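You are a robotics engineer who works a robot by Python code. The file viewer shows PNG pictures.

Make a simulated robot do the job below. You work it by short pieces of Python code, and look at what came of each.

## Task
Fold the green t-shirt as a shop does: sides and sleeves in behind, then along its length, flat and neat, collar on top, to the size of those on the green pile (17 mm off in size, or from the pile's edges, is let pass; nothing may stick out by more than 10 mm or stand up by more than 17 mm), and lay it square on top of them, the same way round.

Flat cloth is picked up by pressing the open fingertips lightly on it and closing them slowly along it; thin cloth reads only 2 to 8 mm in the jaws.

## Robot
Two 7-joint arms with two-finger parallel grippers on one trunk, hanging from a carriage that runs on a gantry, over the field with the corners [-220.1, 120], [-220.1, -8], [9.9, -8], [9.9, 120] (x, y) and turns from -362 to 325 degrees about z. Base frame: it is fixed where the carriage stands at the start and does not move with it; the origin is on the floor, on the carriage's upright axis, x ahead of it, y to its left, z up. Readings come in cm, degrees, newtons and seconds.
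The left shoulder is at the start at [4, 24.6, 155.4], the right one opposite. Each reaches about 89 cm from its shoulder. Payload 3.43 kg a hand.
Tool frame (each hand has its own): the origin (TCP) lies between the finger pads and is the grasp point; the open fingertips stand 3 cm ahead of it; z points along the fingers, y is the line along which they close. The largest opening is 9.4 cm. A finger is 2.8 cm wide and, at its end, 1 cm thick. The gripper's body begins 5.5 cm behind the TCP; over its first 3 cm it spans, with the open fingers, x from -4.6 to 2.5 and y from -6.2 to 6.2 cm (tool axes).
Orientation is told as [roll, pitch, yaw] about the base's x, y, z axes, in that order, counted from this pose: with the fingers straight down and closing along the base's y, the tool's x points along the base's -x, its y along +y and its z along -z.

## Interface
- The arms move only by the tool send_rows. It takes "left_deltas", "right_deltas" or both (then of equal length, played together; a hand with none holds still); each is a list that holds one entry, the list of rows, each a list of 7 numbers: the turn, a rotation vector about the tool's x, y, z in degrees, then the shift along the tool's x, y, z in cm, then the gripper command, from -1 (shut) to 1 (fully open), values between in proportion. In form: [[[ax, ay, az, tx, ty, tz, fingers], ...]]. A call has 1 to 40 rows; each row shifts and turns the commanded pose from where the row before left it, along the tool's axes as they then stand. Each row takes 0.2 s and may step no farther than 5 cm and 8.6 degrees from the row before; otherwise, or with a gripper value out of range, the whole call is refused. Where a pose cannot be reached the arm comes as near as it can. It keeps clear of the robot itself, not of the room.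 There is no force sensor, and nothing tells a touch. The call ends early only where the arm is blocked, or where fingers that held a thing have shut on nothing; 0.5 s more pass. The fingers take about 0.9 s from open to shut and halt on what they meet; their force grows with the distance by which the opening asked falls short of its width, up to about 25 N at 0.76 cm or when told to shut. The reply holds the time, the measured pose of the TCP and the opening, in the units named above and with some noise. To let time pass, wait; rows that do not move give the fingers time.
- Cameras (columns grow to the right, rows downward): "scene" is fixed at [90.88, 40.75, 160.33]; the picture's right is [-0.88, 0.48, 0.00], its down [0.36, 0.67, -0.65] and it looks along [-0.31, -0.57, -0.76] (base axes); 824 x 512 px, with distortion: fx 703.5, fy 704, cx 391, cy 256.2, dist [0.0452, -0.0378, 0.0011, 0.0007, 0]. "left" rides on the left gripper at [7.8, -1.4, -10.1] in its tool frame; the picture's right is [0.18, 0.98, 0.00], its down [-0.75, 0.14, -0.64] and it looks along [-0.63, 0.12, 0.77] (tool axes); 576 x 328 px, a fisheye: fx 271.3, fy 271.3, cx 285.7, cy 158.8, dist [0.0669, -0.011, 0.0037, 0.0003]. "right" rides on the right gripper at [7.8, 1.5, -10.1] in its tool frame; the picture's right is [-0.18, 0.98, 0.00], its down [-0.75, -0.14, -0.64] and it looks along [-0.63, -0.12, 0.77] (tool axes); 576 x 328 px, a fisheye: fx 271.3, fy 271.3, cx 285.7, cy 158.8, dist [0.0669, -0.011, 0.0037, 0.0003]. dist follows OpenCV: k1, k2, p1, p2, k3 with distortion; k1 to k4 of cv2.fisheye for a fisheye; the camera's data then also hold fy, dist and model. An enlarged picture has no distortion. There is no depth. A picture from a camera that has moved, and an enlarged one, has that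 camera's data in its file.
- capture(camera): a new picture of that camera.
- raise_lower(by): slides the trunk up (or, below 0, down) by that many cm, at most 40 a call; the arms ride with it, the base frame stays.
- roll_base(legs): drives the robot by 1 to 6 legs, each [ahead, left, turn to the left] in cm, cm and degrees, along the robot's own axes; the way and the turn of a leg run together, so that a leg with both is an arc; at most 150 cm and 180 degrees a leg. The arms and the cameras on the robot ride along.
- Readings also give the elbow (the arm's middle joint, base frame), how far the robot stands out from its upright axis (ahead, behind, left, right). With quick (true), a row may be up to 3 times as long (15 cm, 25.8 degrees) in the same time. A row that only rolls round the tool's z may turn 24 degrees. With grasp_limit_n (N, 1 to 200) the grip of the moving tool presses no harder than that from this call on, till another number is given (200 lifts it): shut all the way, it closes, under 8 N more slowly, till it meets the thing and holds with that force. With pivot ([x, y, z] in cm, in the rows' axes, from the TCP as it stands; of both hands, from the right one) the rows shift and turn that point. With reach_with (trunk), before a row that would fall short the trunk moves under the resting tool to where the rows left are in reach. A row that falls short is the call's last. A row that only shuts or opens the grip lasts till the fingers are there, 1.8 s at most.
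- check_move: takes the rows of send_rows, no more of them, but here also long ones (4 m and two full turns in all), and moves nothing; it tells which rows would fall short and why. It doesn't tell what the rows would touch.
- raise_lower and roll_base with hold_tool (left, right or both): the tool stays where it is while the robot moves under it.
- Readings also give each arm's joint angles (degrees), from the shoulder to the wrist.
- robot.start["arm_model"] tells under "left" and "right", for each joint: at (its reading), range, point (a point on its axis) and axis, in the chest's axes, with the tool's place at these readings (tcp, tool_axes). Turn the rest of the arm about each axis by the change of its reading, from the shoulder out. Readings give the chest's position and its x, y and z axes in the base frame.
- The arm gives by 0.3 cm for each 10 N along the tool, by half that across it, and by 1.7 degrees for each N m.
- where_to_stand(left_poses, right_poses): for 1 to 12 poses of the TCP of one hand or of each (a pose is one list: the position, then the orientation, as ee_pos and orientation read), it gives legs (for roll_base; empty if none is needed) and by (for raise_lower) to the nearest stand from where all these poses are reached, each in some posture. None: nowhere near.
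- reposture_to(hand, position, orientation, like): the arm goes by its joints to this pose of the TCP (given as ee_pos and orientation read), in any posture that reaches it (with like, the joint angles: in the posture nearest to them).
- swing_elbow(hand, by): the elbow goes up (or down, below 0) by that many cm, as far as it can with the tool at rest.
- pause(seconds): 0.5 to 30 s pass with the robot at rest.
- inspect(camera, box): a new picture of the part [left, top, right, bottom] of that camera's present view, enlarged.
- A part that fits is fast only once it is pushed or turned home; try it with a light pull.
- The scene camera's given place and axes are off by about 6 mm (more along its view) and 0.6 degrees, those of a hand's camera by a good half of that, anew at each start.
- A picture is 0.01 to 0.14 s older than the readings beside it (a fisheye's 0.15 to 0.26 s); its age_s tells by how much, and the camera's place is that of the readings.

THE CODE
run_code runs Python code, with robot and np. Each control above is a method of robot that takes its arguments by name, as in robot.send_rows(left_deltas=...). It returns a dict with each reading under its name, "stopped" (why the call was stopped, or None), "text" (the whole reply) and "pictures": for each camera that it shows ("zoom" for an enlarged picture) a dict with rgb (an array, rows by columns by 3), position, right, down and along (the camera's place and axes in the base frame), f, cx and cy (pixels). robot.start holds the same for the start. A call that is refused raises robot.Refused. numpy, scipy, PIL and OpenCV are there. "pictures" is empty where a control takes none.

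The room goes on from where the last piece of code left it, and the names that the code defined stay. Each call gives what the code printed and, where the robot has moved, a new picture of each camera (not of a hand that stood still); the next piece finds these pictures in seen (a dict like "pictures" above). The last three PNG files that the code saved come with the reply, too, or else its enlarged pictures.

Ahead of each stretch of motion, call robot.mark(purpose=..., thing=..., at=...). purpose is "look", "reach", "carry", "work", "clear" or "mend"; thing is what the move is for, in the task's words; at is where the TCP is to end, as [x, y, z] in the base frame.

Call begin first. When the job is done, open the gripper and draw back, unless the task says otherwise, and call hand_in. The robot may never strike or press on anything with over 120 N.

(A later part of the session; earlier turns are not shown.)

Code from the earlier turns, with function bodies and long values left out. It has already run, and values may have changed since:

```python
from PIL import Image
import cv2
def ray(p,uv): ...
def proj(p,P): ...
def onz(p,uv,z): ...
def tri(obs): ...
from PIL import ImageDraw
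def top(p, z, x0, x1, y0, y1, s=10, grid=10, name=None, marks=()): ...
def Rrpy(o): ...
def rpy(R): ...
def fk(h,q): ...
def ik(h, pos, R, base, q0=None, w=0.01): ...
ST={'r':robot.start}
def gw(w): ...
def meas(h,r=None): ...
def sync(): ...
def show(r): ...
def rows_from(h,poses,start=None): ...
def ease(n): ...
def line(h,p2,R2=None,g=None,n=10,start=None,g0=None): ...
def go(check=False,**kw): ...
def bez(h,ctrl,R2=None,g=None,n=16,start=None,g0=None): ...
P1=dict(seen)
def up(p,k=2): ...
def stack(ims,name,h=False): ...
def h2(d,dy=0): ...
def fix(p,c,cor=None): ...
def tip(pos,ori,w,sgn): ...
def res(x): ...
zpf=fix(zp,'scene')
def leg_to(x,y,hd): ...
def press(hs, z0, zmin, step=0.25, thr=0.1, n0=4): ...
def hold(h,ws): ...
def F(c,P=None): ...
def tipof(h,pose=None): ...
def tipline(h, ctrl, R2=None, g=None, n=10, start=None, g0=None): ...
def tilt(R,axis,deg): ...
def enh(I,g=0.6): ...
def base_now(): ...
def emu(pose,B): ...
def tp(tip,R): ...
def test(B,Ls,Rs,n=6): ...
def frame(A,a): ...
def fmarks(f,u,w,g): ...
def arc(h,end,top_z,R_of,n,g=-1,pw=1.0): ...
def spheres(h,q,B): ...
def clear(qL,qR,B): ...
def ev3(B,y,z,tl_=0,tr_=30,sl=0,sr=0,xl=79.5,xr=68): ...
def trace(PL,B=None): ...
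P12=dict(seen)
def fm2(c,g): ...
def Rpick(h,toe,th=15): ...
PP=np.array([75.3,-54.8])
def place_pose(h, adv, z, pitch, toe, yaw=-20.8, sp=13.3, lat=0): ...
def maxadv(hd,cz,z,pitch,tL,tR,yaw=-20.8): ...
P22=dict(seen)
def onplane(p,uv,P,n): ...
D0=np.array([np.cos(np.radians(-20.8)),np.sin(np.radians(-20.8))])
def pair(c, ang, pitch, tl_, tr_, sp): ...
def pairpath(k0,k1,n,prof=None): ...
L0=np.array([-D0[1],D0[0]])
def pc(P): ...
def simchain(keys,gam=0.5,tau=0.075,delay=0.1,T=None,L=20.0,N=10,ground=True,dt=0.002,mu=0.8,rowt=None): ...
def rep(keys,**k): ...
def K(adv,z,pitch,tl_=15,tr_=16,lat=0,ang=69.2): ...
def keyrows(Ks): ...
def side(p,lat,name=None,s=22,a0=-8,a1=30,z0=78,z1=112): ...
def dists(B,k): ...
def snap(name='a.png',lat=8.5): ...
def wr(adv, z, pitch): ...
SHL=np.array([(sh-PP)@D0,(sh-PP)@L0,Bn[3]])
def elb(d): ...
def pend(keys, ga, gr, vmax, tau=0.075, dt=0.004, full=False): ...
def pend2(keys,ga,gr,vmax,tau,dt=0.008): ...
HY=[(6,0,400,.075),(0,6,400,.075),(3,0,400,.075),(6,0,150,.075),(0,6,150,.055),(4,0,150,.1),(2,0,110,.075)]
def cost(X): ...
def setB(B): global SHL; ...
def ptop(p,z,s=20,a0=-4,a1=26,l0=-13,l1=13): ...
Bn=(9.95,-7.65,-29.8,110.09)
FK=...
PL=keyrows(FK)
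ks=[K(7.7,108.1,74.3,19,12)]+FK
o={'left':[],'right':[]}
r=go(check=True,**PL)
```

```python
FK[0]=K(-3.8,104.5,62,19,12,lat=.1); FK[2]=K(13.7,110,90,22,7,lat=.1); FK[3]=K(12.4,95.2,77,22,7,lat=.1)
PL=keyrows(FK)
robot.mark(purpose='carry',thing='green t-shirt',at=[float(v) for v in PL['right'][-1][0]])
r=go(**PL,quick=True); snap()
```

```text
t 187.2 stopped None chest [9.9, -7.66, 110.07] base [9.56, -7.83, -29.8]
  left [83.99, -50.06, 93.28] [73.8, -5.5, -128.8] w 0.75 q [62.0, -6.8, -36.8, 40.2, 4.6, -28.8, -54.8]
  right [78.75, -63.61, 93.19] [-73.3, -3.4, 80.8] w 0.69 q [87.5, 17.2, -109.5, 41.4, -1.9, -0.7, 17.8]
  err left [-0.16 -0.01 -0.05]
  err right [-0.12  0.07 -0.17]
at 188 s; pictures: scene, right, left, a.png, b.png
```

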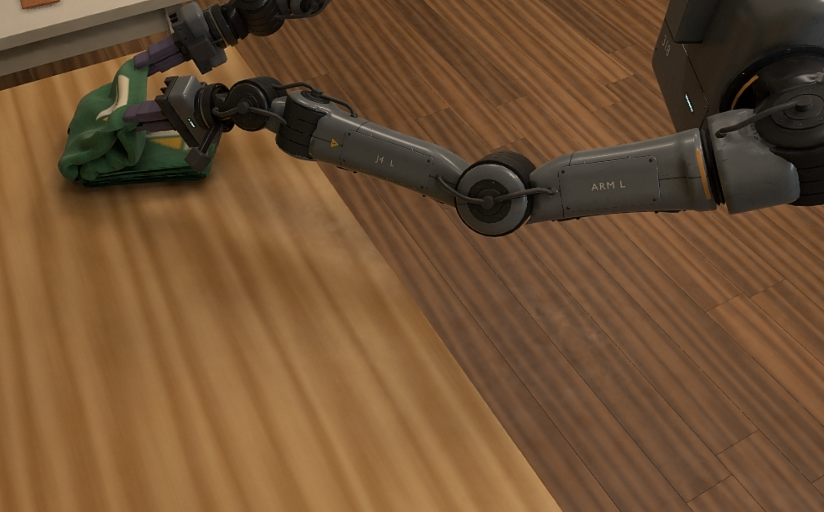

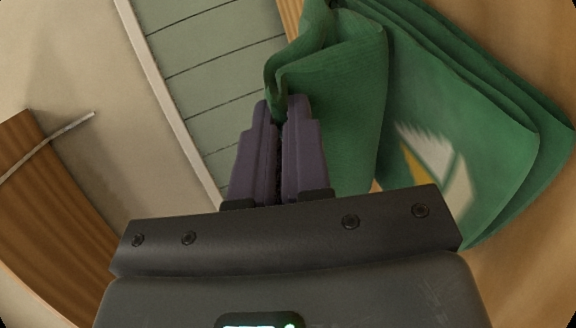

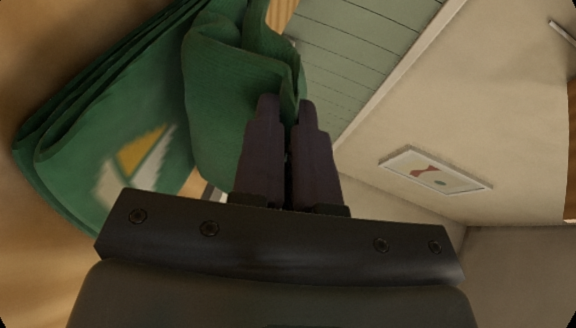

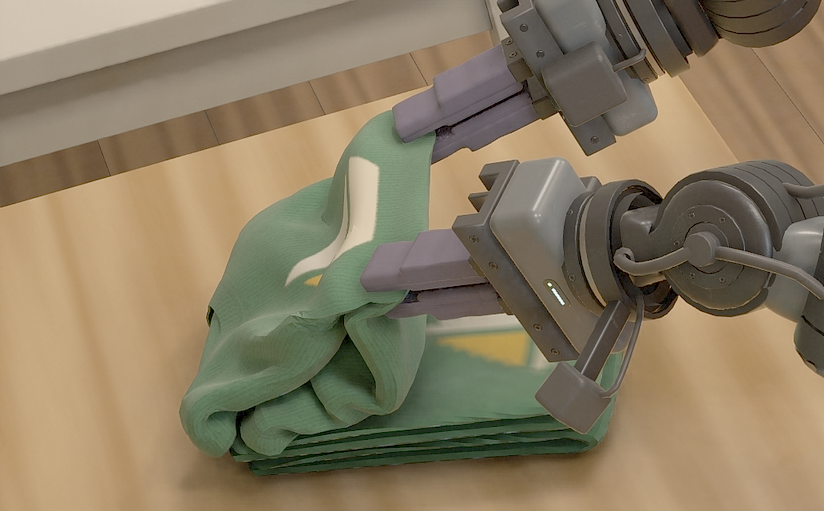

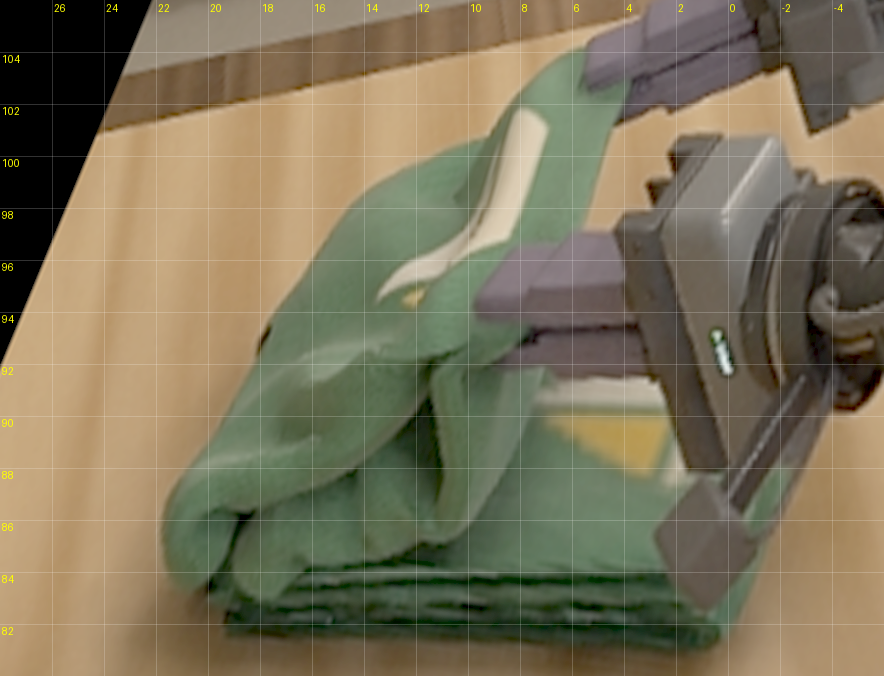

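```python
P25=dict(seen)
r=robot.inspect(camera='scene',box=[45,80,165,195]);zs=fix(r['pictures']['zoom'],'scene');enh(Image.fromarray(zs['rgb']),0.45).save('a.png')
r=robot.inspect(camera='right',box=[250,0,420,130]);i1=enh(Image.fromarray(r['pictures']['zoom']['rgb']),0.45)
r=robot.inspect(camera='left',box=[160,0,330,130]);i2=enh(Image.fromarray(r['pictures']['zoom']['rgb']),0.45);stack([i2,i1],'b.png',True)
```

```text
at 188 s; pictures: a.png, b.png
```

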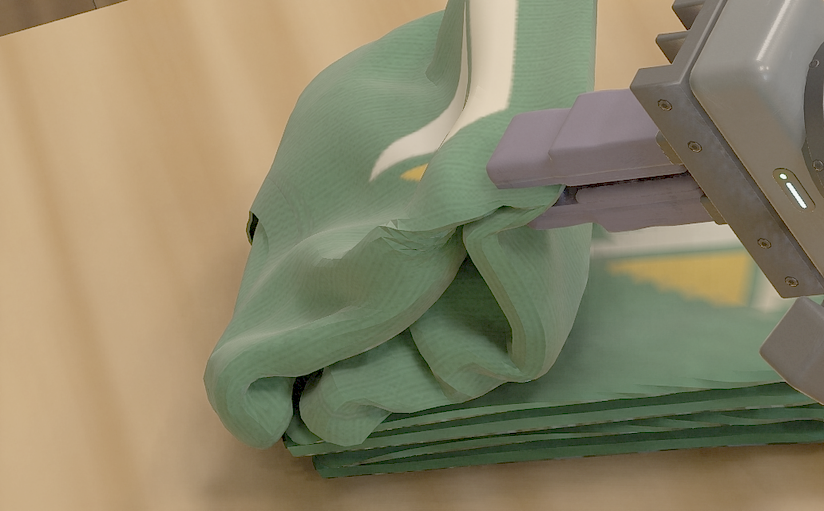

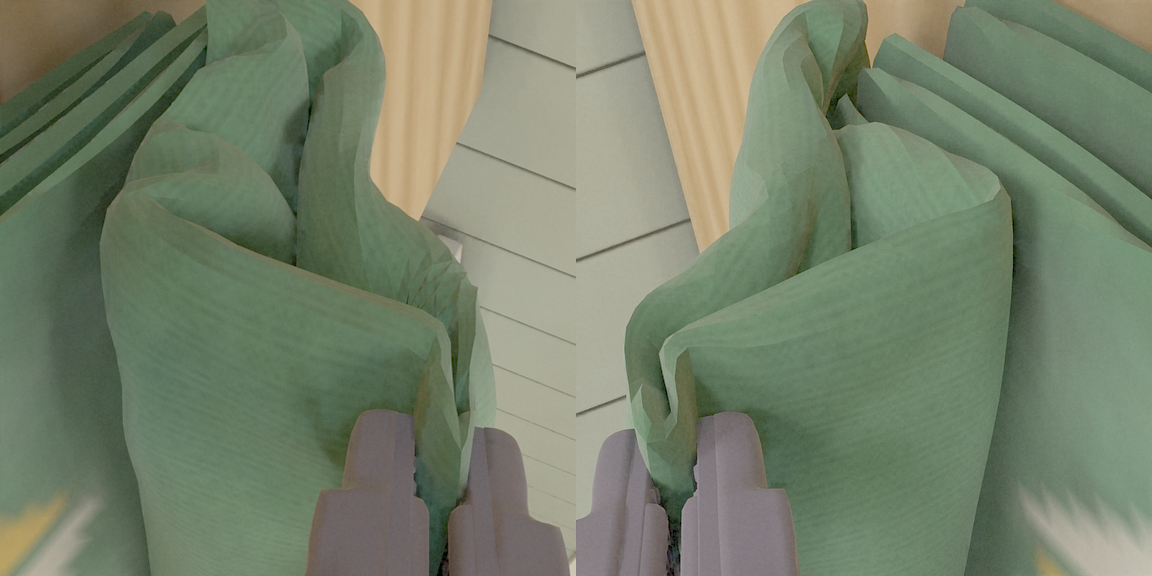

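```python
import inspect as _i
snap()
print(ST.keys() if hasattr(ST,'keys') else ST)
```

```text
dict_keys(['r'])
at 188 s; pictures: a.png, b.png
```

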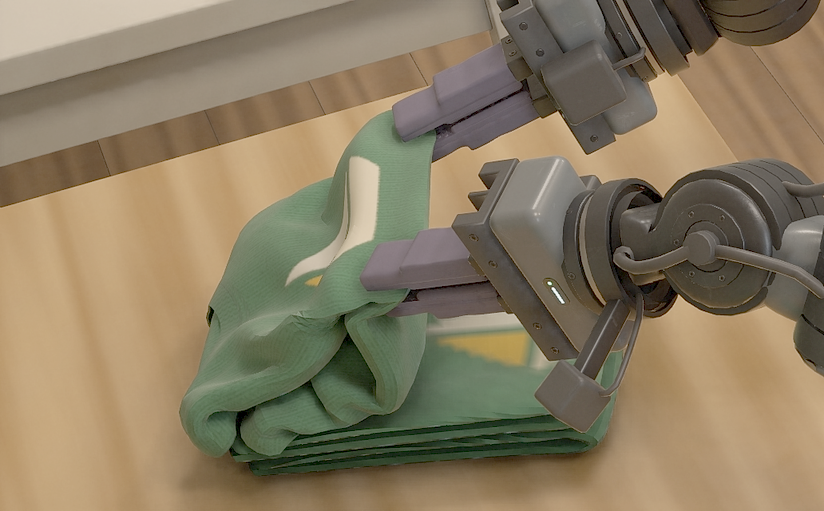

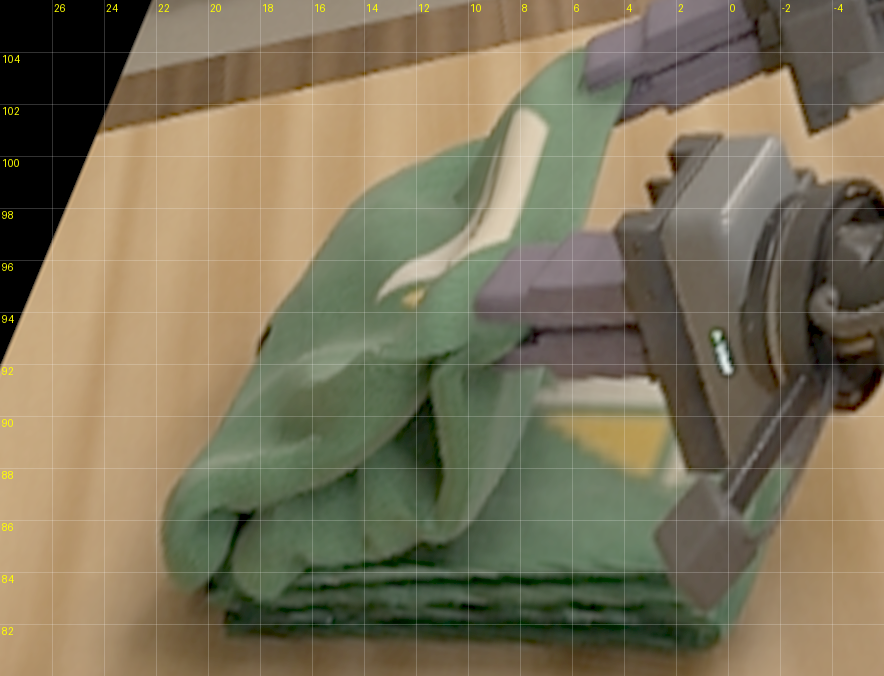

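```python
print(HY)
print(FK)
l=robot.capture(camera='left')['pictures']['left'];r_=robot.capture(camera='right')['pictures']['right']
enh(Image.fromarray(np.vstack([l['rgb'],r_['rgb']])).resize((1008,1148),Image.BICUBIC),.6).save('a.png')
print(ST['r']['text'])
```

```text
[(6, 0, 400, 0.075), (0, 6, 400, 0.075), (3, 0, 400, 0.075), (6, 0, 150, 0.075), (0, 6, 150, 0.055), (4, 0, 150, 0.1), (2, 0, 110, 0.075)]
[[[np.float64(71.78317312593596), np.float64(-53.35711097520947), 104.5], 69.2, 62, 19, 12, np.float64(13.020090556757712)], [[np.float64(85.61859313659697), np.float64(-58.6126940188499), 104.2], 69.2, 77, 21, 9, np.float64(13.020090556757712)], [[np.float64(88.14262246286621), np.float64(-59.57148281735187), 110], 69.2, 90, 22, 7, np.float64(13.020090556757712)], [[np.float64(86.92734908355139), np.float64(-59.109843766221296), 95.2], 69.2, 77, 22, 7, np.float64(13.020090556757712)], [[np.float64(84.02938948672376), np.float64(-58.00901218275607), 92.5], 69.2, 73, 19, 12, np.float64(13.020090556757712)]]
time: 187.2
left_ee_pos: [83.99, -50.06, 93.28]
left_orientation: [73.8, -5.5, -128.8]
left_grip_width: 0.75
left_joint angles: [62.0, -6.8, -36.8, 40.2, 4.6, -28.8, -54.8]
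left_elbow: [49.4, -8.6, 96.6]
right_ee_pos: [78.75, -63.61, 93.19]
right_orientation: [-73.3, -3.4, 80.8]
right_grip_width: 0.69
right_joint angles: [87.5, 17.2, -109.5, 41.4, -1.9, -0.7, 17.8]
right_elbow: [26.4, -53.7, 107.6]
left joints allow a turn about the tool's z of: [240.0, -270.0]
right joints allow a turn about the tool's z of: [340.0, -220.0]
trunk travel left (down, up): [-25.4, 52.7]
robot x, y, heading: [9.56, -7.83, -29.8]
stands out: [91.0, 9.0, 31.0, 40.0]
chest position: [9.9, -7.66, 110.07]
chest axes: [[0.868, -0.4966, -0.0004], [0.4966, 0.868, 0.0], [0.0004, -0.0002, 1.0]]
at 188 s; pictures: a.png
```

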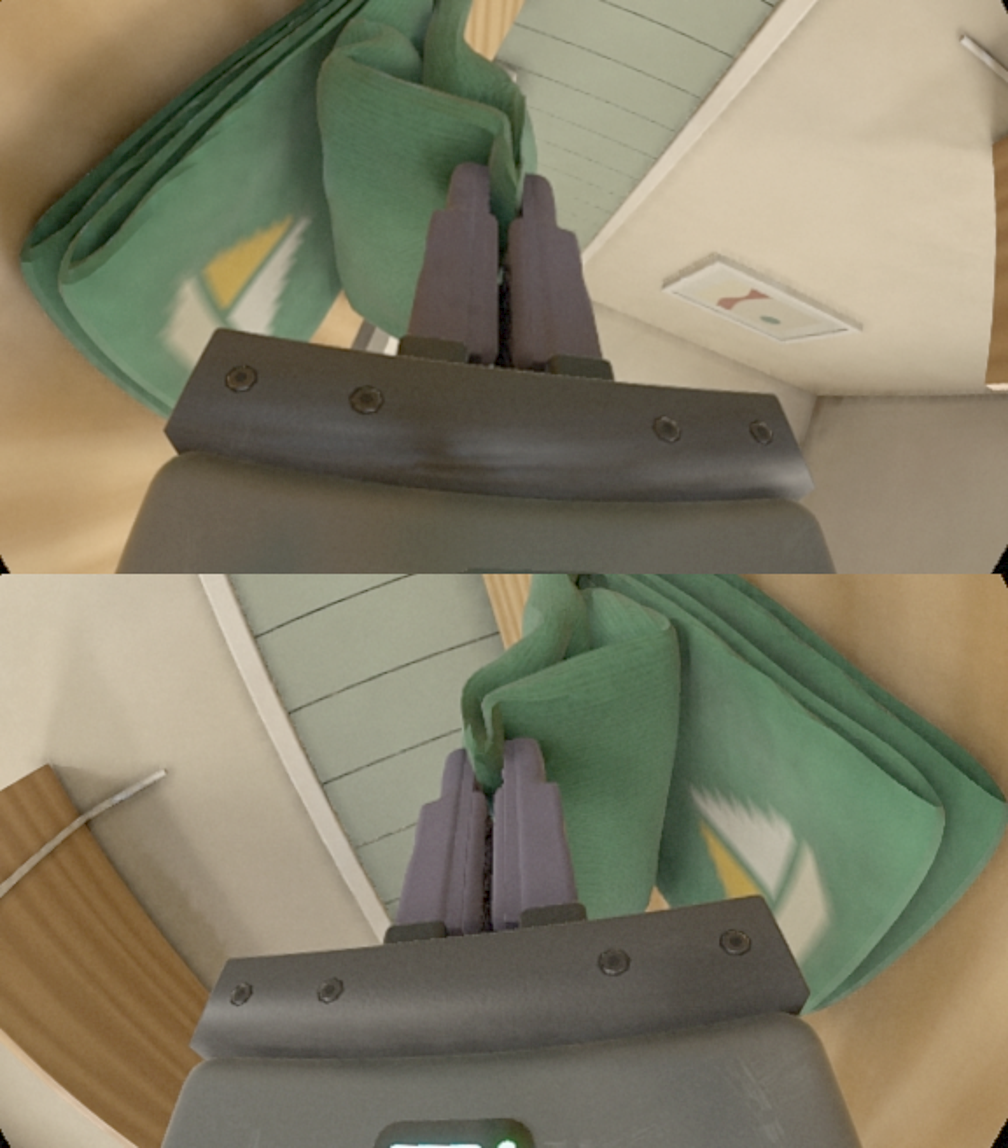

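```python
def chain(keys,ga,gq,vmax,tau,c3,dt=0.001,Tx=0.9,L=18.9,N=12,zc=84.4,trace_=False):
    keys=np.asarray(keys,float); M,n,_=keys.shape
    ga,gq,vmax,tau,c3=[np.broadcast_to(np.asarray(v,float),(M,)) for v in (ga,gq,vmax,tau,c3)]
    p=np.radians(keys[...,2]); t=np.radians(19)
    W=np.stack([keys[...,0]-22*np.cos(t)*np.sin(p),6.5+22*np.sin(t)+0*p,keys[...,1]+22*np.cos(t)*np.cos(p)],-1)-SHL
    d=np.linalg.norm(W,axis=-1); q4=elb(d); el=np.degrees(np.arcsin(W[...,2]/d)); q6=el+q4/2+(90-keys[...,2]); q1=el-q4/2
    rt=np.maximum(0.2,np.max([abs(np.diff(q,axis=1)) for q in (q4,q6,q1)],0)/vmax[:,None]); tk=np.c_[np.zeros(M),np.cumsum(rt,1)]
    h=L/N; x=np.zeros((M,N+2,2)); v=np.zeros_like(x)
    a=keys[:,0].copy(); b=a.copy()
    for j in range(N+2):
        if j<2: x[:,j]=a[:,:2]+(j-1)*h*np.c_[np.sin(p[:,0]),-np.cos(p[:,0])]
        else: an=p[:,0]*np.exp(-(j-1.2)*1.2); x[:,j]=x[:,j-1]+h*np.c_[np.sin(an),-np.cos(an)]
    w=np.ones(N+2);w[:2]=0;w[-1]=2; dk=np.diff(keys,axis=1); kb=(c3*981/h**4)[:,None,None]
    first=np.full((M,3),np.nan); out=[]; tipmax=np.zeros(M)
    for tt in np.arange(-0.5,tk.max()+Tx,dt):
        U=keys[:,0]+np.einsum('mr,mrj->mj',np.clip((tt-tk[:,:-1])/rt,0,1),dk)
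        a+=(U-a)*dt/tau[:,None]; b+=(a-b)*dt/tau[:,None]
        y=x+0.004*v; cu=y[:,2:]-2*y[:,1:-1]+y[:,:-2]; Fb=np.zeros_like(x); Fb[:,2:]-=cu;Fb[:,1:-1]+=2*cu;Fb[:,:-2]-=cu
        tg=np.gradient(x,axis=1); tg/=np.linalg.norm(tg,axis=-1,keepdims=True); vn=v-(v*tg).sum(-1,keepdims=True)*tg
        v+=dt*(kb*Fb*w[None,:,None]-(ga[:,None,None]+(12 if tt<0 else 0))*v-gq[:,None,None]*np.linalg.norm(vn,axis=-1,keepdims=True)*vn); v[...,1]-=981*dt
        xn=x+dt*v; pb=np.radians(b[:,2]); xn[:,1]=b[:,:2]; xn[:,0]=b[:,:2]-h*np.c_[np.sin(pb),-np.cos(pb)]
        for it in range(3):
            for s0 in (1,2):
                i=np.arange(s0,N+1,2); e=xn[:,i+1]-xn[:,i]; ln=np.linalg.norm(e,axis=-1,keepdims=True); c=e*(1-h/ln)/(w[i]+w[i+1])[None,:,None]
                xn[:,i]+=c*w[i][None,:,None]; xn[:,i+1]-=c*w[i+1][None,:,None]
            g=np.minimum(zc,np.maximum(80.6,zc-1.5*np.maximum(np.maximum(xn[...,0]-20.5,-0.5-xn[...,0]),0))); pen=np.maximum(g-xn[...,1],0); pen[:,:2]=0
            xn[...,1]+=pen; dx=xn[...,0]-x[...,0]; xn[...,0]-=np.sign(dx)*np.minimum(abs(dx),1.2*pen)
            hit=np.isnan(first[:,0])&(pen[:,-1]>0); first[hit]=np.c_[xn[:,-1,0],v[:,-1,0],np.full(M,tt)][hit]
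        v=(xn-x)/dt; x=xn; tipmax=np.maximum(tipmax,x[:,-1,0])
        if trace_ and int(round(tt/dt))%50==0 and tt>=0: out.append(x.copy())
    return x,first,tipmax,np.array(out),tk
import time,itertools
setB([9.9,-7.66,-29.8,110.07]) if 'SHL' not in globals() else None
print(SHL)
K1=np.array([[7.7,108.1,74.3],[-3.8,104.5,62],[11,104.2,77],[13.7,110,90],[12.4,95.2,77],[9.3,92.5,73]])
HH=np.array(list(itertools.product([0.3,2,4,7],[0,0.02],[110,170,400],[0.035,0.06,0.1],[15,35])))
t0=time.time(); x,first,tm,_,tk=chain(np.repeat(K1[None],len(HH),0),*HH.T); print(time.time()-t0)
for hh,xx,ff,m,k in zip(HH,x,first,tm,tk):
    if hh[4]==35: print(hh,'first',ff.round(2),'tip',xx[-1].round(1),'max',xx[:,0].max().round(1),'T',k[-1].round(2))
```

```text
[-70.03198134  44.56193973 110.09      ]
1.8782835006713867
[3.0e-01 0.0e+00 1.1e+02 3.5e-02 3.5e+01] first [  22.99 -273.69    1.16] tip [23.3 81.2] max 23.3 T 1.24
[3.0e-01 0.0e+00 1.1e+02 6.0e-02 3.5e+01] first [  22.52 -236.22    1.18] tip [22.3 83.6] max 22.3 T 1.24
[3.0e-01 0.0e+00 1.1e+02 1.0e-01 3.5e+01] first [  21.45 -116.32    1.19] tip [19.9 84.4] max 19.9 T 1.24
[3.0e-01 0.0e+00 1.7e+02 3.5e-02 3.5e+01] first [ 22.6  -60.88   1.04] tip [23.4 83.6] max 23.4 T 1.05
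[3.0e-01 0.0e+00 1.7e+02 6.0e-02 3.5e+01] first [  22.28 -211.95    1.05] tip [23.6 83.2] max 23.6 T 1.05
[3.0e-01 0.0e+00 1.7e+02 1.0e-01 3.5e+01] first [  22.28 -157.26    1.06] tip [22.5 83.6] max 22.5 T 1.05
[3.0e-01 0.0e+00 4.0e+02 3.5e-02 3.5e+01] first [  23.51 -124.79    0.94] tip [22.  84.3] max 22.0 T 1.0
[3.0e-01 0.0e+00 4.0e+02 6.0e-02 3.5e+01] first [  22.33 -199.7     1.  ] tip [23.3 83.5] max 23.3 T 1.0
[3.0e-01 0.0e+00 4.0e+02 1.0e-01 3.5e+01] first [  22.32 -152.23    1.03] tip [22.5 83.6] max 22.5 T 1.0
[3.0e-01 2.0e-02 1.1e+02 3.5e-02 3.5e+01] first [  22.86 -170.42    1.14] tip [23.4 83.5] max 23.4 T 1.24
[3.0e-01 2.0e-02 1.1e+02 6.0e-02 3.5e+01] first [  22.33 -125.91    1.16] tip [22.9 83.6] max 22.9 T 1.24
[3.0e-01 2.0e-02 1.1e+02 1.0e-01 3.5e+01] first [ 21.34 -57.23   1.18] tip [21.6 84.3] max 21.6 T 1.24
[3.0e-01 2.0e-02 1.7e+02 3.5e-02 3.5e+01] first [  22.84 -192.64    0.99] tip [23.5 82.2] max 23.5 T 1.05
[3.0e-01 2.0e-02 1.7e+02 6.0e-02 3.5e+01] first [  22.67 -164.44    1.02] tip [23.6 82.5] max 23.6 T 1.05
[3.0e-01 2.0e-02 1.7e+02 1.0e-01 3.5e+01] first [ 22.05 -53.24   1.04] tip [23.1 83.6] max 23.1 T 1.05
[3.0e-01 2.0e-02 4.0e+02 3.5e-02 3.5e+01] first [  23.   -147.83    0.94] tip [23.2 83.6] max 23.2 T 1.0
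[3.0e-01 2.0e-02 4.0e+02 6.0e-02 3.5e+01] first [  22.62 -144.88    0.98] tip [23.5 83.4] max 23.5 T 1.0
[3.0e-01 2.0e-02 4.0e+02 1.0e-01 3.5e+01] first [ 22.2  -70.02   1.  ] tip [23.5 83.6] max 23.5 T 1.0
[2.0e+00 0.0e+00 1.1e+02 3.5e-02 3.5e+01] first [  22.86 -184.97    1.15] tip [23.5 83.5] max 23.5 T 1.24
[2.0e+00 0.0e+00 1.1e+02 6.0e-02 3.5e+01] first [  22.44 -131.13    1.17] tip [23.2 83.5] max 23.2 T 1.24
[2.0e+00 0.0e+00 1.1e+02 1.0e-01 3.5e+01] first [ 21.34 -43.43   1.18] tip [21.8 84.3] max 21.8 T 1.24
[2.0e+00 0.0e+00 1.7e+02 3.5e-02 3.5e+01] first [  22.85 -200.09    0.99] tip [23.5 81.9] max 23.5 T 1.05
[2.0e+00 0.0e+00 1.7e+02 6.0e-02 3.5e+01] first [  22.73 -164.19    1.02] tip [23.6 82.9] max 23.6 T 1.05
[2.0e+00 0.0e+00 1.7e+02 1.0e-01 3.5e+01] first [ 22.06 -39.24   1.04] tip [23.3 83.6] max 23.3 T 1.05
[2.0e+00 0.0e+00 4.0e+02 3.5e-02 3.5e+01] first [  23.59 -110.77    0.93] tip [23.3 83.6] max 23.3 T 1.0
[2.0e+00 0.0e+00 4.0e+02 6.0e-02 3.5e+01] first [  22.65 -128.25    0.98] tip [23.6 82.8] max 23.6 T 1.0
[2.0e+00 0.0e+00 4.0e+02 1.0e-01 3.5e+01] first [ 22.13 -40.71   1.  ] tip [23.4 83.6] max 23.4 T 1.0
[2.0e+00 2.0e-02 1.1e+02 3.5e-02 3.5e+01] first [  22.89 -110.99    1.14] tip [23.5 82.1] max 23.5 T 1.24
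[2.0e+00 2.0e-02 1.1e+02 6.0e-02 3.5e+01] first [ 22.3  -69.43   1.15] tip [23.5 83.6] max 23.5 T 1.24
[2.0e+00 2.0e-02 1.1e+02 1.0e-01 3.5e+01] first [ 20.82 -11.23   1.14] tip [21.3 84.3] max 21.3 T 1.24
[2.0e+00 2.0e-02 1.7e+02 3.5e-02 3.5e+01] first [  23.03 -143.22    0.97] tip [23.4 81.3] max 23.4 T 1.05
[2.0e+00 2.0e-02 1.7e+02 6.0e-02 3.5e+01] first [ 22.64 -92.34   1.  ] tip [23.6 82.6] max 23.6 T 1.05
[2.0e+00 2.0e-02 1.7e+02 1.0e-01 3.5e+01] first [21.68 -7.12  1.01] tip [23.  83.6] max 23.0 T 1.05
[2.0e+00 2.0e-02 4.0e+02 3.5e-02 3.5e+01] first [ 23.47 -87.12   0.91] tip [23.6 82.5] max 23.6 T 1.0
[2.0e+00 2.0e-02 4.0e+02 6.0e-02 3.5e+01] first [ 22.7  -68.82   0.95] tip [23.5 82.2] max 23.5 T 1.0
[2.0e+00 2.0e-02 4.0e+02 1.0e-01 3.5e+01] first [nan nan nan] tip [23.  83.6] max 23.0 T 1.0
[4.0e+00 0.0e+00 1.1e+02 3.5e-02 3.5e+01] first [ 22.91 -81.58   1.14] tip [23.4 81.6] max 23.4 T 1.24
[4.0e+00 0.0e+00 1.1e+02 6.0e-02 3.5e+01] first [ 22.23 -29.24   1.14] tip [23.5 83.6] max 23.5 T 1.24
[4.0e+00 0.0e+00 1.1e+02 1.0e-01 3.5e+01] first [19.43  8.46  1.12] tip [19.4 84.4] max 19.4 T 1.24
[4.0e+00 0.0e+00 1.7e+02 3.5e-02 3.5e+01] first [  23.04 -117.28    0.97] tip [23.5 81.2] max 23.5 T 1.05
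[4.0e+00 0.0e+00 1.7e+02 6.0e-02 3.5e+01] first [ 22.61 -60.29   0.99] tip [23.5 82.3] max 23.5 T 1.05
[4.0e+00 0.0e+00 1.7e+02 1.0e-01 3.5e+01] first [19.45 29.93  0.92] tip [22.7 83.6] max 22.7 T 1.05
[4.0e+00 0.0e+00 4.0e+02 3.5e-02 3.5e+01] first [ 23.39 -61.22   0.9 ] tip [23.5 81.2] max 23.5 T 1.0
[4.0e+00 0.0e+00 4.0e+02 6.0e-02 3.5e+01] first [ 22.62 -33.67   0.93] tip [23.5 81.9] max 23.5 T 1.0
[4.0e+00 0.0e+00 4.0e+02 1.0e-01 3.5e+01] first [17.68 47.78  0.86] tip [15.4 84.4] max 20.2 T 1.0
[4.0e+00 2.0e-02 1.1e+02 3.5e-02 3.5e+01] first [ 22.74 -10.24   1.11] tip [23.4 81.7] max 23.4 T 1.24
[4.0e+00 2.0e-02 1.1e+02 6.0e-02 3.5e+01] first [20.43 20.89  1.07] tip [23.5 81.2] max 23.5 T 1.24
[4.0e+00 2.0e-02 1.1e+02 1.0e-01 3.5e+01] first [18.05 16.22  1.11] tip [20.7 84.3] max 20.7 T 1.24
[4.0e+00 2.0e-02 1.7e+02 3.5e-02 3.5e+01] first [ 22.98 -67.12   0.95] tip [23.5 81.2] max 23.5 T 1.05
[4.0e+00 2.0e-02 1.7e+02 6.0e-02 3.5e+01] first [22.18 -7.96  0.94] tip [23.5 83.6] max 23.5 T 1.05
[4.0e+00 2.0e-02 1.7e+02 1.0e-01 3.5e+01] first [17.19 36.91  0.91] tip [15.4 84.4] max 20.2 T 1.05
[4.0e+00 2.0e-02 4.0e+02 3.5e-02 3.5e+01] first [22.11 34.69  0.83] tip [23.6 80.9] max 23.6 T 1.0
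[4.0e+00 2.0e-02 4.0e+02 6.0e-02 3.5e+01] first [18.79 38.04  0.82] tip [16.1 84.4] max 20.6 T 1.0
[4.0e+00 2.0e-02 4.0e+02 1.0e-01 3.5e+01] first [15.73 45.04  0.85] tip [14.6 84.4] max 19.9 T 1.0
[7.0e+00 0.0e+00 1.1e+02 3.5e-02 3.5e+01] first [18.11 -7.45  1.03] tip [18.7 84.6] max 21.8 T 1.24
[7.0e+00 0.0e+00 1.1e+02 6.0e-02 3.5e+01] first [17.04 12.4   1.06] tip [15.5 84.4] max 20.2 T 1.24
[7.0e+00 0.0e+00 1.1e+02 1.0e-01 3.5e+01] first [14.94 19.08  1.09] tip [14.2 84.4] max 19.7 T 1.24
[7.0e+00 0.0e+00 1.7e+02 3.5e-02 3.5e+01] first [17.99  4.47  0.83] tip [18.3 84.4] max 21.5 T 1.05
[7.0e+00 0.0e+00 1.7e+02 6.0e-02 3.5e+01] first [16.16 24.7   0.86] tip [15.2 84.4] max 20.1 T 1.05
[7.0e+00 0.0e+00 1.7e+02 1.0e-01 3.5e+01] first [13.54 31.24  0.9 ] tip [12.6 84.4] max 18.7 T 1.05
[7.0e+00 0.0e+00 4.0e+02 3.5e-02 3.5e+01] first [ 17.98 -10.39   0.78] tip [18.6 84.6] max 21.7 T 1.0
[7.0e+00 0.0e+00 4.0e+02 6.0e-02 3.5e+01] first [14.96 22.45  0.81] tip [14.2 84.4] max 19.7 T 1.0
[7.0e+00 0.0e+00 4.0e+02 1.0e-01 3.5e+01] first [12.6  34.12  0.85] tip [12.  84.4] max 18.4 T 1.0
[7.0e+00 2.0e-02 1.1e+02 3.5e-02 3.5e+01] first [17.   -8.71  1.02] tip [18.6 84.6] max 21.7 T 1.24
[7.0e+00 2.0e-02 1.1e+02 6.0e-02 3.5e+01] first [16.03 11.87  1.05] tip [15.3 84.4] max 20.2 T 1.24
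[7.0e+00 2.0e-02 1.1e+02 1.0e-01 3.5e+01] first [14.21 19.3   1.09] tip [13.4 84.4] max 19.3 T 1.24
[7.0e+00 2.0e-02 1.7e+02 3.5e-02 3.5e+01] first [16.63 -1.15  0.83] tip [15.6 84.4] max 20.2 T 1.05
[7.0e+00 2.0e-02 1.7e+02 6.0e-02 3.5e+01] first [14.98 20.44  0.86] tip [14.1 84.4] max 19.7 T 1.05
[7.0e+00 2.0e-02 1.7e+02 1.0e-01 3.5e+01] first [12.79 28.3   0.9 ] tip [12.2 84.4] max 18.5 T 1.05
[7.0e+00 2.0e-02 4.0e+02 3.5e-02 3.5e+01] first [16.66 -9.13  0.77] tip [15.2 84.4] max 20.1 T 1.0
[7.0e+00 2.0e-02 4.0e+02 6.0e-02 3.5e+01] first [14.04 18.74  0.81] tip [13.1 84.4] max 19.1 T 1.0
[7.0e+00 2.0e-02 4.0e+02 1.0e-01 3.5e+01] first [11.98 30.12  0.85] tip [11.3 84.4] max 18.1 T 1.0
at 188 s; pictures: none, as the robot has not moved
```

```python
rg=np.random.default_rng(1); M=1500
HH=np.c_[rg.uniform(0,7,M),rg.uniform(0,0.06,M)*(rg.random(M)<.7),np.exp(rg.uniform(np.log(120),np.log(450),M)),rg.uniform(.035,.12,M),rg.uniform(12,45,M)]
t0=time.time(); x,first,tm,_,tk=chain(np.repeat(K1[None],M,0),*HH.T,Tx=.7); print(time.time()-t0)
tip=x[:,-1,0]; mx=x[...,0].max(1)
ok=(tip>15.3)&(tip<19.3)&(mx>19.5)&(mx<22)&(mx-tip>1.5); print(ok.sum())
HS=HH[ok][:28]
np.set_printoptions(suppress=True,linewidth=150)
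print(np.c_[HS,first[ok][:28],tip[ok][:28],mx[ok][:28],tk[ok][:28,-1]].round(3))
```

```text
11.600553750991821
230
[[  3.583   0.036 222.351   0.068  41.148  17.935  44.008   0.823  15.357  20.204   1.   ]
 [  6.641   0.    247.421   0.052  24.108  16.201   8.818   0.792  16.796  19.947   1.   ]
 [  5.794   0.    137.121   0.092  41.048  17.276  27.073   0.966  15.343  20.199   1.117]
 [  1.938   0.037 380.869   0.082  23.552  18.914  43.599   0.843  18.324  21.462   1.   ]
 [  5.437   0.    390.668   0.062  37.74   17.696  37.865   0.815  15.429  20.211   1.   ]
 [  4.291   0.    424.516   0.068  36.153  19.891  47.59    0.834  18.708  21.817   1.   ]
 [  5.271   0.    305.771   0.052  35.05   18.709  25.747   0.805  17.585  21.405   1.   ]
 [  6.029   0.018 217.786   0.041  30.192  17.438  -0.653   0.781  15.855  20.426   1.   ]
 [  4.52    0.035 126.67    0.068  32.177  18.292  23.893   0.982  16.318  20.775   1.159]
 [  5.635   0.    155.681   0.072  35.893  18.501  32.593   0.901  16.155  20.63    1.072]
 [  4.127   0.    342.15    0.098  42.579  18.289  46.23    0.862  15.741  20.316   1.   ]
 [  5.38    0.009 334.997   0.043  43.886  18.931  25.953   0.796  17.543  21.439   1.   ]
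 [  4.839   0.02  241.346   0.066  32.609  16.43   33.392   0.815  15.495  20.166   1.   ]
 [  5.077   0.003 142.328   0.102  41.477  17.605  27.218   0.96   15.5    20.251   1.098]
 [  2.393   0.052 327.3     0.082  38.905  17.728  46.086   0.838  15.375  20.2     1.   ]
 [  1.805   0.029 260.713   0.084  22.31   20.062  42.818   0.855  18.378  21.514   1.   ]
 [  4.655   0.    139.59    0.097  26.387  18.373  24.534   0.966  18.389  21.523   1.108]
 [  4.106   0.003 334.359   0.088  35.672  18.129  48.63    0.848  15.713  20.271   1.   ]
 [  2.555   0.027 186.633   0.095  26.049  18.779  40.461   0.886  18.314  21.456   1.026]
 [  1.987   0.045 318.944   0.069  35.481  20.165  46.098   0.834  18.687  21.784   1.   ]
 [  2.199   0.051 298.249   0.079  27.408  17.55   42.07    0.832  15.548  20.27    1.   ]
 [  4.037   0.043 157.549   0.06   28.502  18.04   29.179   0.88   16.112  20.665   1.068]
 [  5.315   0.025 140.636   0.048  24.132  18.392  12.953   0.9    18.355  21.491   1.104]
 [  3.419   0.053 176.404   0.044  43.113  19.737  39.76    0.84   18.3    21.732   1.04 ]
 [  1.315   0.059 193.405   0.094  31.944  18.575  41.927   0.876  16.573  20.929   1.019]
 [  6.823   0.043 181.428   0.038  31.57   15.561  -2.866   0.811  15.634  20.228   1.033]
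 [  5.238   0.018 447.036   0.046  43.177  18.139  26.236   0.797  15.61   20.286   1.   ]
 [  6.335   0.02  142.257   0.064  36.397  16.514  23.011   0.912  15.326  20.175   1.098]]
at 188 s; pictures: none, as the robot has not moved
```

```python
def pen_keys(keys):
    p=np.radians(keys[...,2]); t=np.radians(19)
    W=np.stack([keys[...,0]-22*np.cos(t)*np.sin(p),6.5+22*np.sin(t)+0*p,keys[...,1]+22*np.cos(t)*np.cos(p)],-1)-SHL
    d=np.linalg.norm(W,axis=-1); q4=elb(d); el=np.degrees(np.arcsin(W[...,2]/d)); q6=el+q4/2+(90-keys[...,2])
    T=np.stack([keys[...,0]-2.85*np.sin(p),keys[...,1]+2.85*np.cos(p)],-1); st=np.linalg.norm(np.diff(T,axis=1),axis=-1)
    return d,st,q6
print([v.round(1) for v in pen_keys(K1[None])])
def project(keys):
    keys=keys.copy(); keys[...,2]=np.clip(keys[...,2],45,92); keys[...,1]=np.clip(keys[...,1],91.5,122); keys[...,0]=np.clip(keys[...,0],-14,15)
    for it in range(4):
        for j in range(1,keys.shape[1]):
            keys[:,j,2]=np.clip(keys[:,j,2],keys[:,j-1,2]-22,keys[:,j-1,2]+22)
            d,st,_=pen_keys(keys); f=np.minimum(1,14.5/st[:,j-1]); keys[:,j]=keys[:,j-1]+(keys[:,j]-keys[:,j-1])*f[:,None]
        d,st,_=pen_keys(keys); keys[...,0]-=np.maximum(d-70.15,0)*1.2
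    return keys
def score(KS,H):
    m=len(KS); x,first,tm,_,tk=chain(np.repeat(KS,len(H),0),*np.tile(H,(m,1)).T,Tx=.55,dt=.0014)
    tip=x[:,-1,0]; mx=x[...,0].max(1); f=np.nan_to_num(first[:,0],nan=23)
    s=(np.minimum(np.minimum(tip,f+1),23)-.3*(mx-tip)).reshape(m,len(H)); return s
H14=HS[[0,1,2,3,4,7,8,12,13,14,20,21,25,27]]
cands={'same':K1,
 'high':np.array([[7.7,108.1,74.3],[-3.8,104.5,62],[11,105,77],[13.7,113,90],[13.2,99,84],[10,92.5,73]]),
 }
for k,v in cands.items(): print(k,score(project(v[None]),H14).round(1))
mu=np.array([[2,108,70],[-8,106,60],[-12,105,55],[2,105,70],[13,110,90],[13,98,84],[10,92.5,73]],float)
mu2=np.array([[7.7,108.1,74.3],[-3.8,104.5,62],[-4,104.5,62],[11,104.2,77],[13.7,110,90],[12.4,95.2,77],[9.3,92.5,73]])
print(score(project(mu[None]),H14).round(1),score(project(mu2[None]),H14).round(1))
```

```text
[array([[65.6, 57.1, 68.2, 70.1, 70.2, 68. ]]), array([[11.7, 14.6,  5.8, 14.2,  3.9]]), array([[44.5, 72.1, 30.7, 10. , 14.2, 26.6]])]
same [[13.6 13.3 13.7 17.2 13.8 14.7 14.6 14.  13.7 13.7 13.7 14.5 14.2 13.7]]
high [[22.2 14.1 19.  21.8 22.3 15.1 20.  20.4 19.3 21.6 21.1 19.9 13.8 14.9]]
[[12.7 11.1 12.8 14.5 14.3 11.3 12.4 11.7 13.4 12.1 12.4 12.8  7.9 11.3]] [[23.  17.5 13.9 22.8 23.  17.6 14.5 17.6 14.6 21.4 22.2 17.5 13.9 13.9]]
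at 188 s; pictures: none, as the robot has not moved
```

```python
def cem(mu,sd,H,it=5,m=110,seed=0):
    rg=np.random.default_rng(seed); best=None
    for i in range(it):
        KS=project(mu+sd*rg.standard_normal((m,)+mu.shape)); KS[0]=project(mu[None])[0]
        s=score(KS,H); d,st,q6=pen_keys(KS); v=.6*s.mean(1)+.4*np.sort(s,1)[:,:3].mean(1)-np.maximum(q6-95,0).sum(1)*.3-3*np.maximum(st-14.7,0).sum(1)
        o=np.argsort(-v)[:m//7]; mu=KS[o].mean(0); sd=.4*sd+.7*KS[o].std(0)
        if best is None or v[o[0]]>best[0]: best=(v[o[0]],KS[o[0]],s[o[0]])
    return mu,sd,best
t0=time.time()
muA,sdA,bA=cem(cands['high'].astype(float),np.array([2.5,2.5,7.])*np.ones((6,1)),H14,it=6)
print(time.time()-t0,bA[0],'\n',bA[1].round(1),bA[2].round(1))
```

```text
51.875245809555054 20.29463610151942 
 [[  9.  109.   76. ]
 [ -2.7 104.   59.3]
 [ 11.5 103.9  81.3]
 [ 13.2 118.6  91.3]
 [ 13.4 104.   88.3]
 [ 11.9  92.6  79.1]] [22.1 20.8 19.  21.5 22.4 22.5 19.9 21.6 18.9 21.6 21.5 21.7 20.1 20.2]
at 188 s; pictures: none, as the robot has not moved
```

```python
t0=time.time()
m3=np.array([[7.7,108.1,74.3],[-3.8,104.5,62],[11,105,77],[13.7,114,90],[13.7,106,90],[12,93,80],[10,92,73]],float)
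muB,sdB,bB=cem(m3,np.array([2.5,2.5,7.])*np.ones((7,1)),H14,it=5)
print(time.time()-t0,bB[0],'\n',bB[1].round(1),bB[2].round(1))
```

```text
50.16291093826294 20.12953642740785 
 [[  5.7 108.9  74.5]
 [ -5.2 105.2  73.5]
 [  9.3 104.4  81.3]
 [ 13.1 118.6  91.5]
 [ 12.8 103.9  88.2]
 [ 11.5  91.7  83.3]
 [ 10.   92.9  77. ]] [22.  20.4 19.6 21.7 22.4 22.2 20.7 21.5 19.5 21.5 21.4 21.7 17.9 20.2]
at 188 s; pictures: none, as the robot has not moved
```

```python
K2=np.array([[8.6,109.5,76],[-2.9,105.5,60],[11.3,105.2,80],[13.1,119.5,90],[13.4,105.2,87],[11.7,92.6,79]])
d,st,q6=pen_keys(K2[None]); print(d.round(1),st.round(1),q6.round(0))
print(score(K2[None],HS).round(1)); print(score(bA[1][None],HS).round(1))
toes=[(19,12),(19,12),(21,9),(22,7),(22,7),(21,9)]
KK=[K(*k,*t,lat=.1) for k,t in zip(K2,toes)]
B=base_now(); print(B)
for k in KK: print(dists(B,k))
```

```text
[[66.3 58.3 68.3 70.2 70.  70. ]] [[11.7 13.9 13.9 14.2 12.3]] [[42. 74. 27. 17. 11. 11.]]
[[21.9 20.5 18.8 21.1 22.2 22.4 22.6 22.3 19.7 20.8 20.6 23.  21.2 18.6 21.2 21.3 18.4 21.1 19.7 22.1 20.8 21.3 21.3 22.8 19.9 19.8 22.7 19.9]]
[[22.1 20.7 18.9 21.4 22.4 22.5 22.8 22.5 19.7 21.  21.  23.  21.6 18.7 21.6 21.5 18.4 21.6 20.  22.3 21.3 21.6 21.5 22.9 20.2 19.9 22.8 20. ]]
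(9.9, -7.66, -29.8, 110.07)
[66.2, 66.0]
[58.3, 57.0]
[68.1, 67.9]
[70.1, 69.9]
[69.8, 69.7]
[69.9, 69.7]
at 188 s; pictures: none, as the robot has not moved
```

```python
Know=K(9.3,92.5,73,19,12,lat=.1)
PL=pairpath(Know,KK[0],7)
full={h:PL[h]+keyrows(KK[1:])[h] for h in PL}
trace(full)
go(check=True,**full)
```

```text
[(9.4, 0), (10.0, 0), (8.8, 0), (10.0, 0), (9.5, 0), (8.7, 0), (9.3, 0), (9.0, 0), (9.3, 0), (9.7, 0), (8.9, 0), (9.1, 0)]
{'left': array([ 68., -11., -33.,  22.,   5., -12., -59.]), 'right': array([  83.,    8., -112.,   25.,    5.,    1.,   20.])}
every row is in reach
at 188 s; pictures: scene
```

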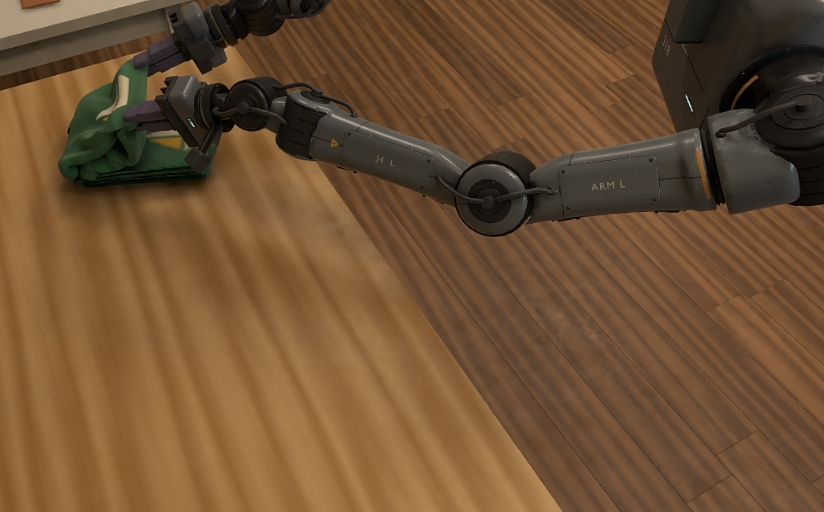

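```python
robot.mark(purpose='mend',thing='green t-shirt',at=[float(v) for v in pair(*KK[0])['right'][0].round(1)])
r=go(**PL)
snap()
```

```text
t 189.6 stopped None chest [9.92, -7.68, 110.07] base [9.56, -7.82, -29.8]
  left [83.4, -49.86, 110.15] [76.7, -4.8, -129.3] w 0.75 q [71.1, -6.6, -30.5, 49.3, -0.7, -42.7, -57.4]
  right [78.15, -63.41, 110.24] [-76.0, -2.6, 81.1] w 0.69 q [102.8, 21.2, -106.7, 49.5, -13.6, -0.8, 20.3]
  err left [-0.06 -0.08 -0.04]
  err right [-0.03  0.01  0.03]
at 191 s; pictures: scene, right, left, a.png, b.png
```

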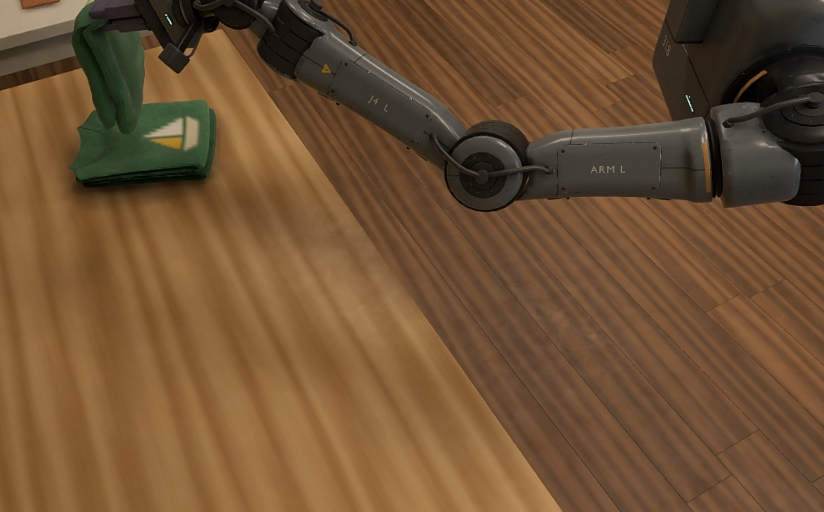

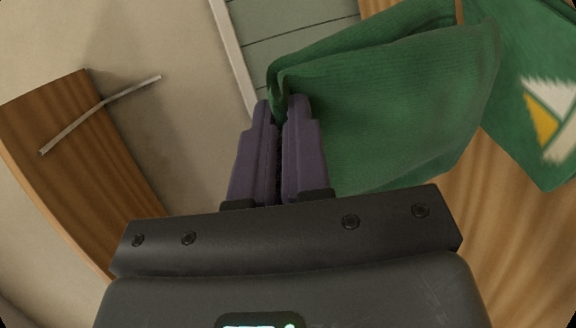

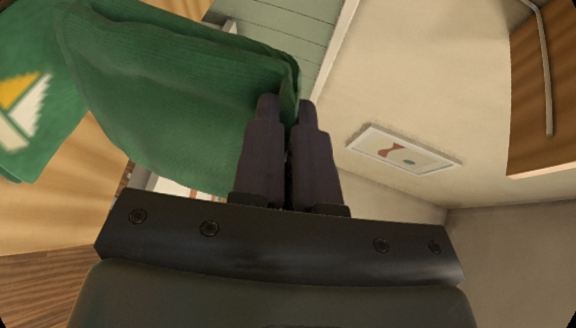

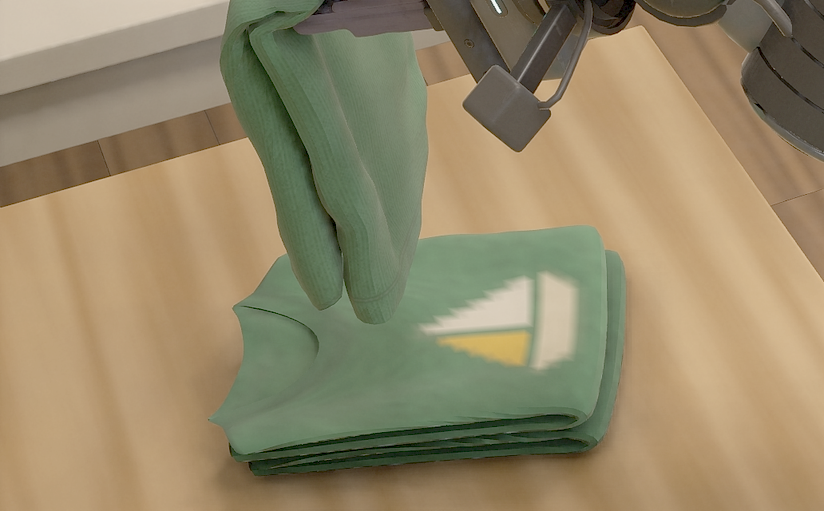

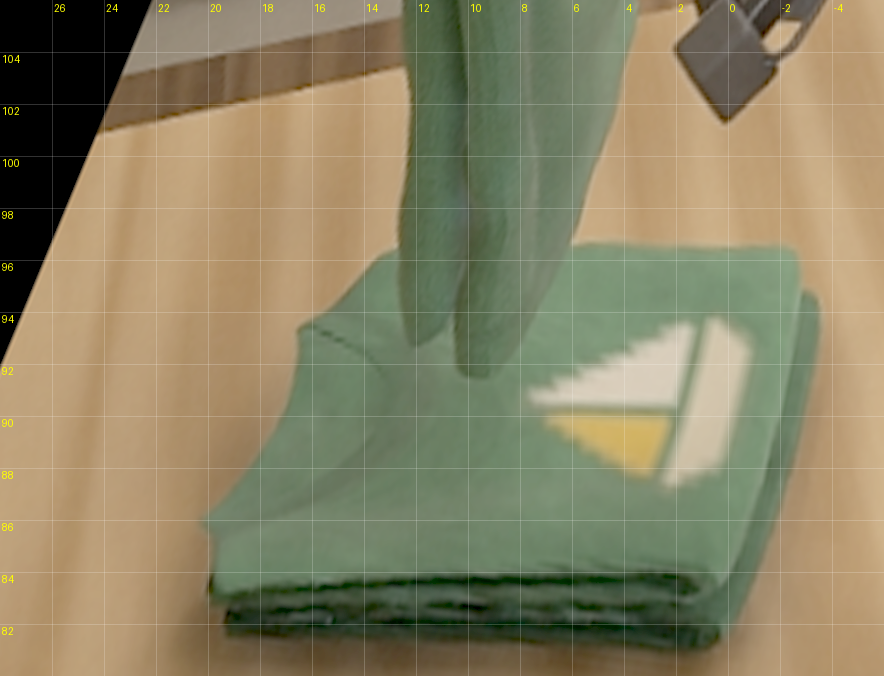

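```python
robot.mark(purpose='carry',thing='green t-shirt onto the green pile',at=[float(v) for v in pair(*KK[-1])['right'][0].round(1)])
r=go(**keyrows(KK[1:]),quick=True)
snap()
```

```text
t 194.1 stopped None chest [10.04, -7.74, 110.07] base [9.56, -7.82, -29.8]
  left [86.44, -50.95, 93.2] [79.9, -4.1, -131.2] w 0.75 q [68.2, -10.9, -35.4, 22.1, 5.6, -12.2, -56.5]
  right [81.17, -64.45, 93.26] [-79.5, -1.7, 78.4] w 0.69 q [83.1, 8.4, -111.9, 25.3, 5.9, 1.0, 19.2]
  err left [ 0.04 -0.16  0.07]
  err right [ 0.09 -0.1   0.09]
at 194 s; pictures: scene, right, left, a.png, b.png
```

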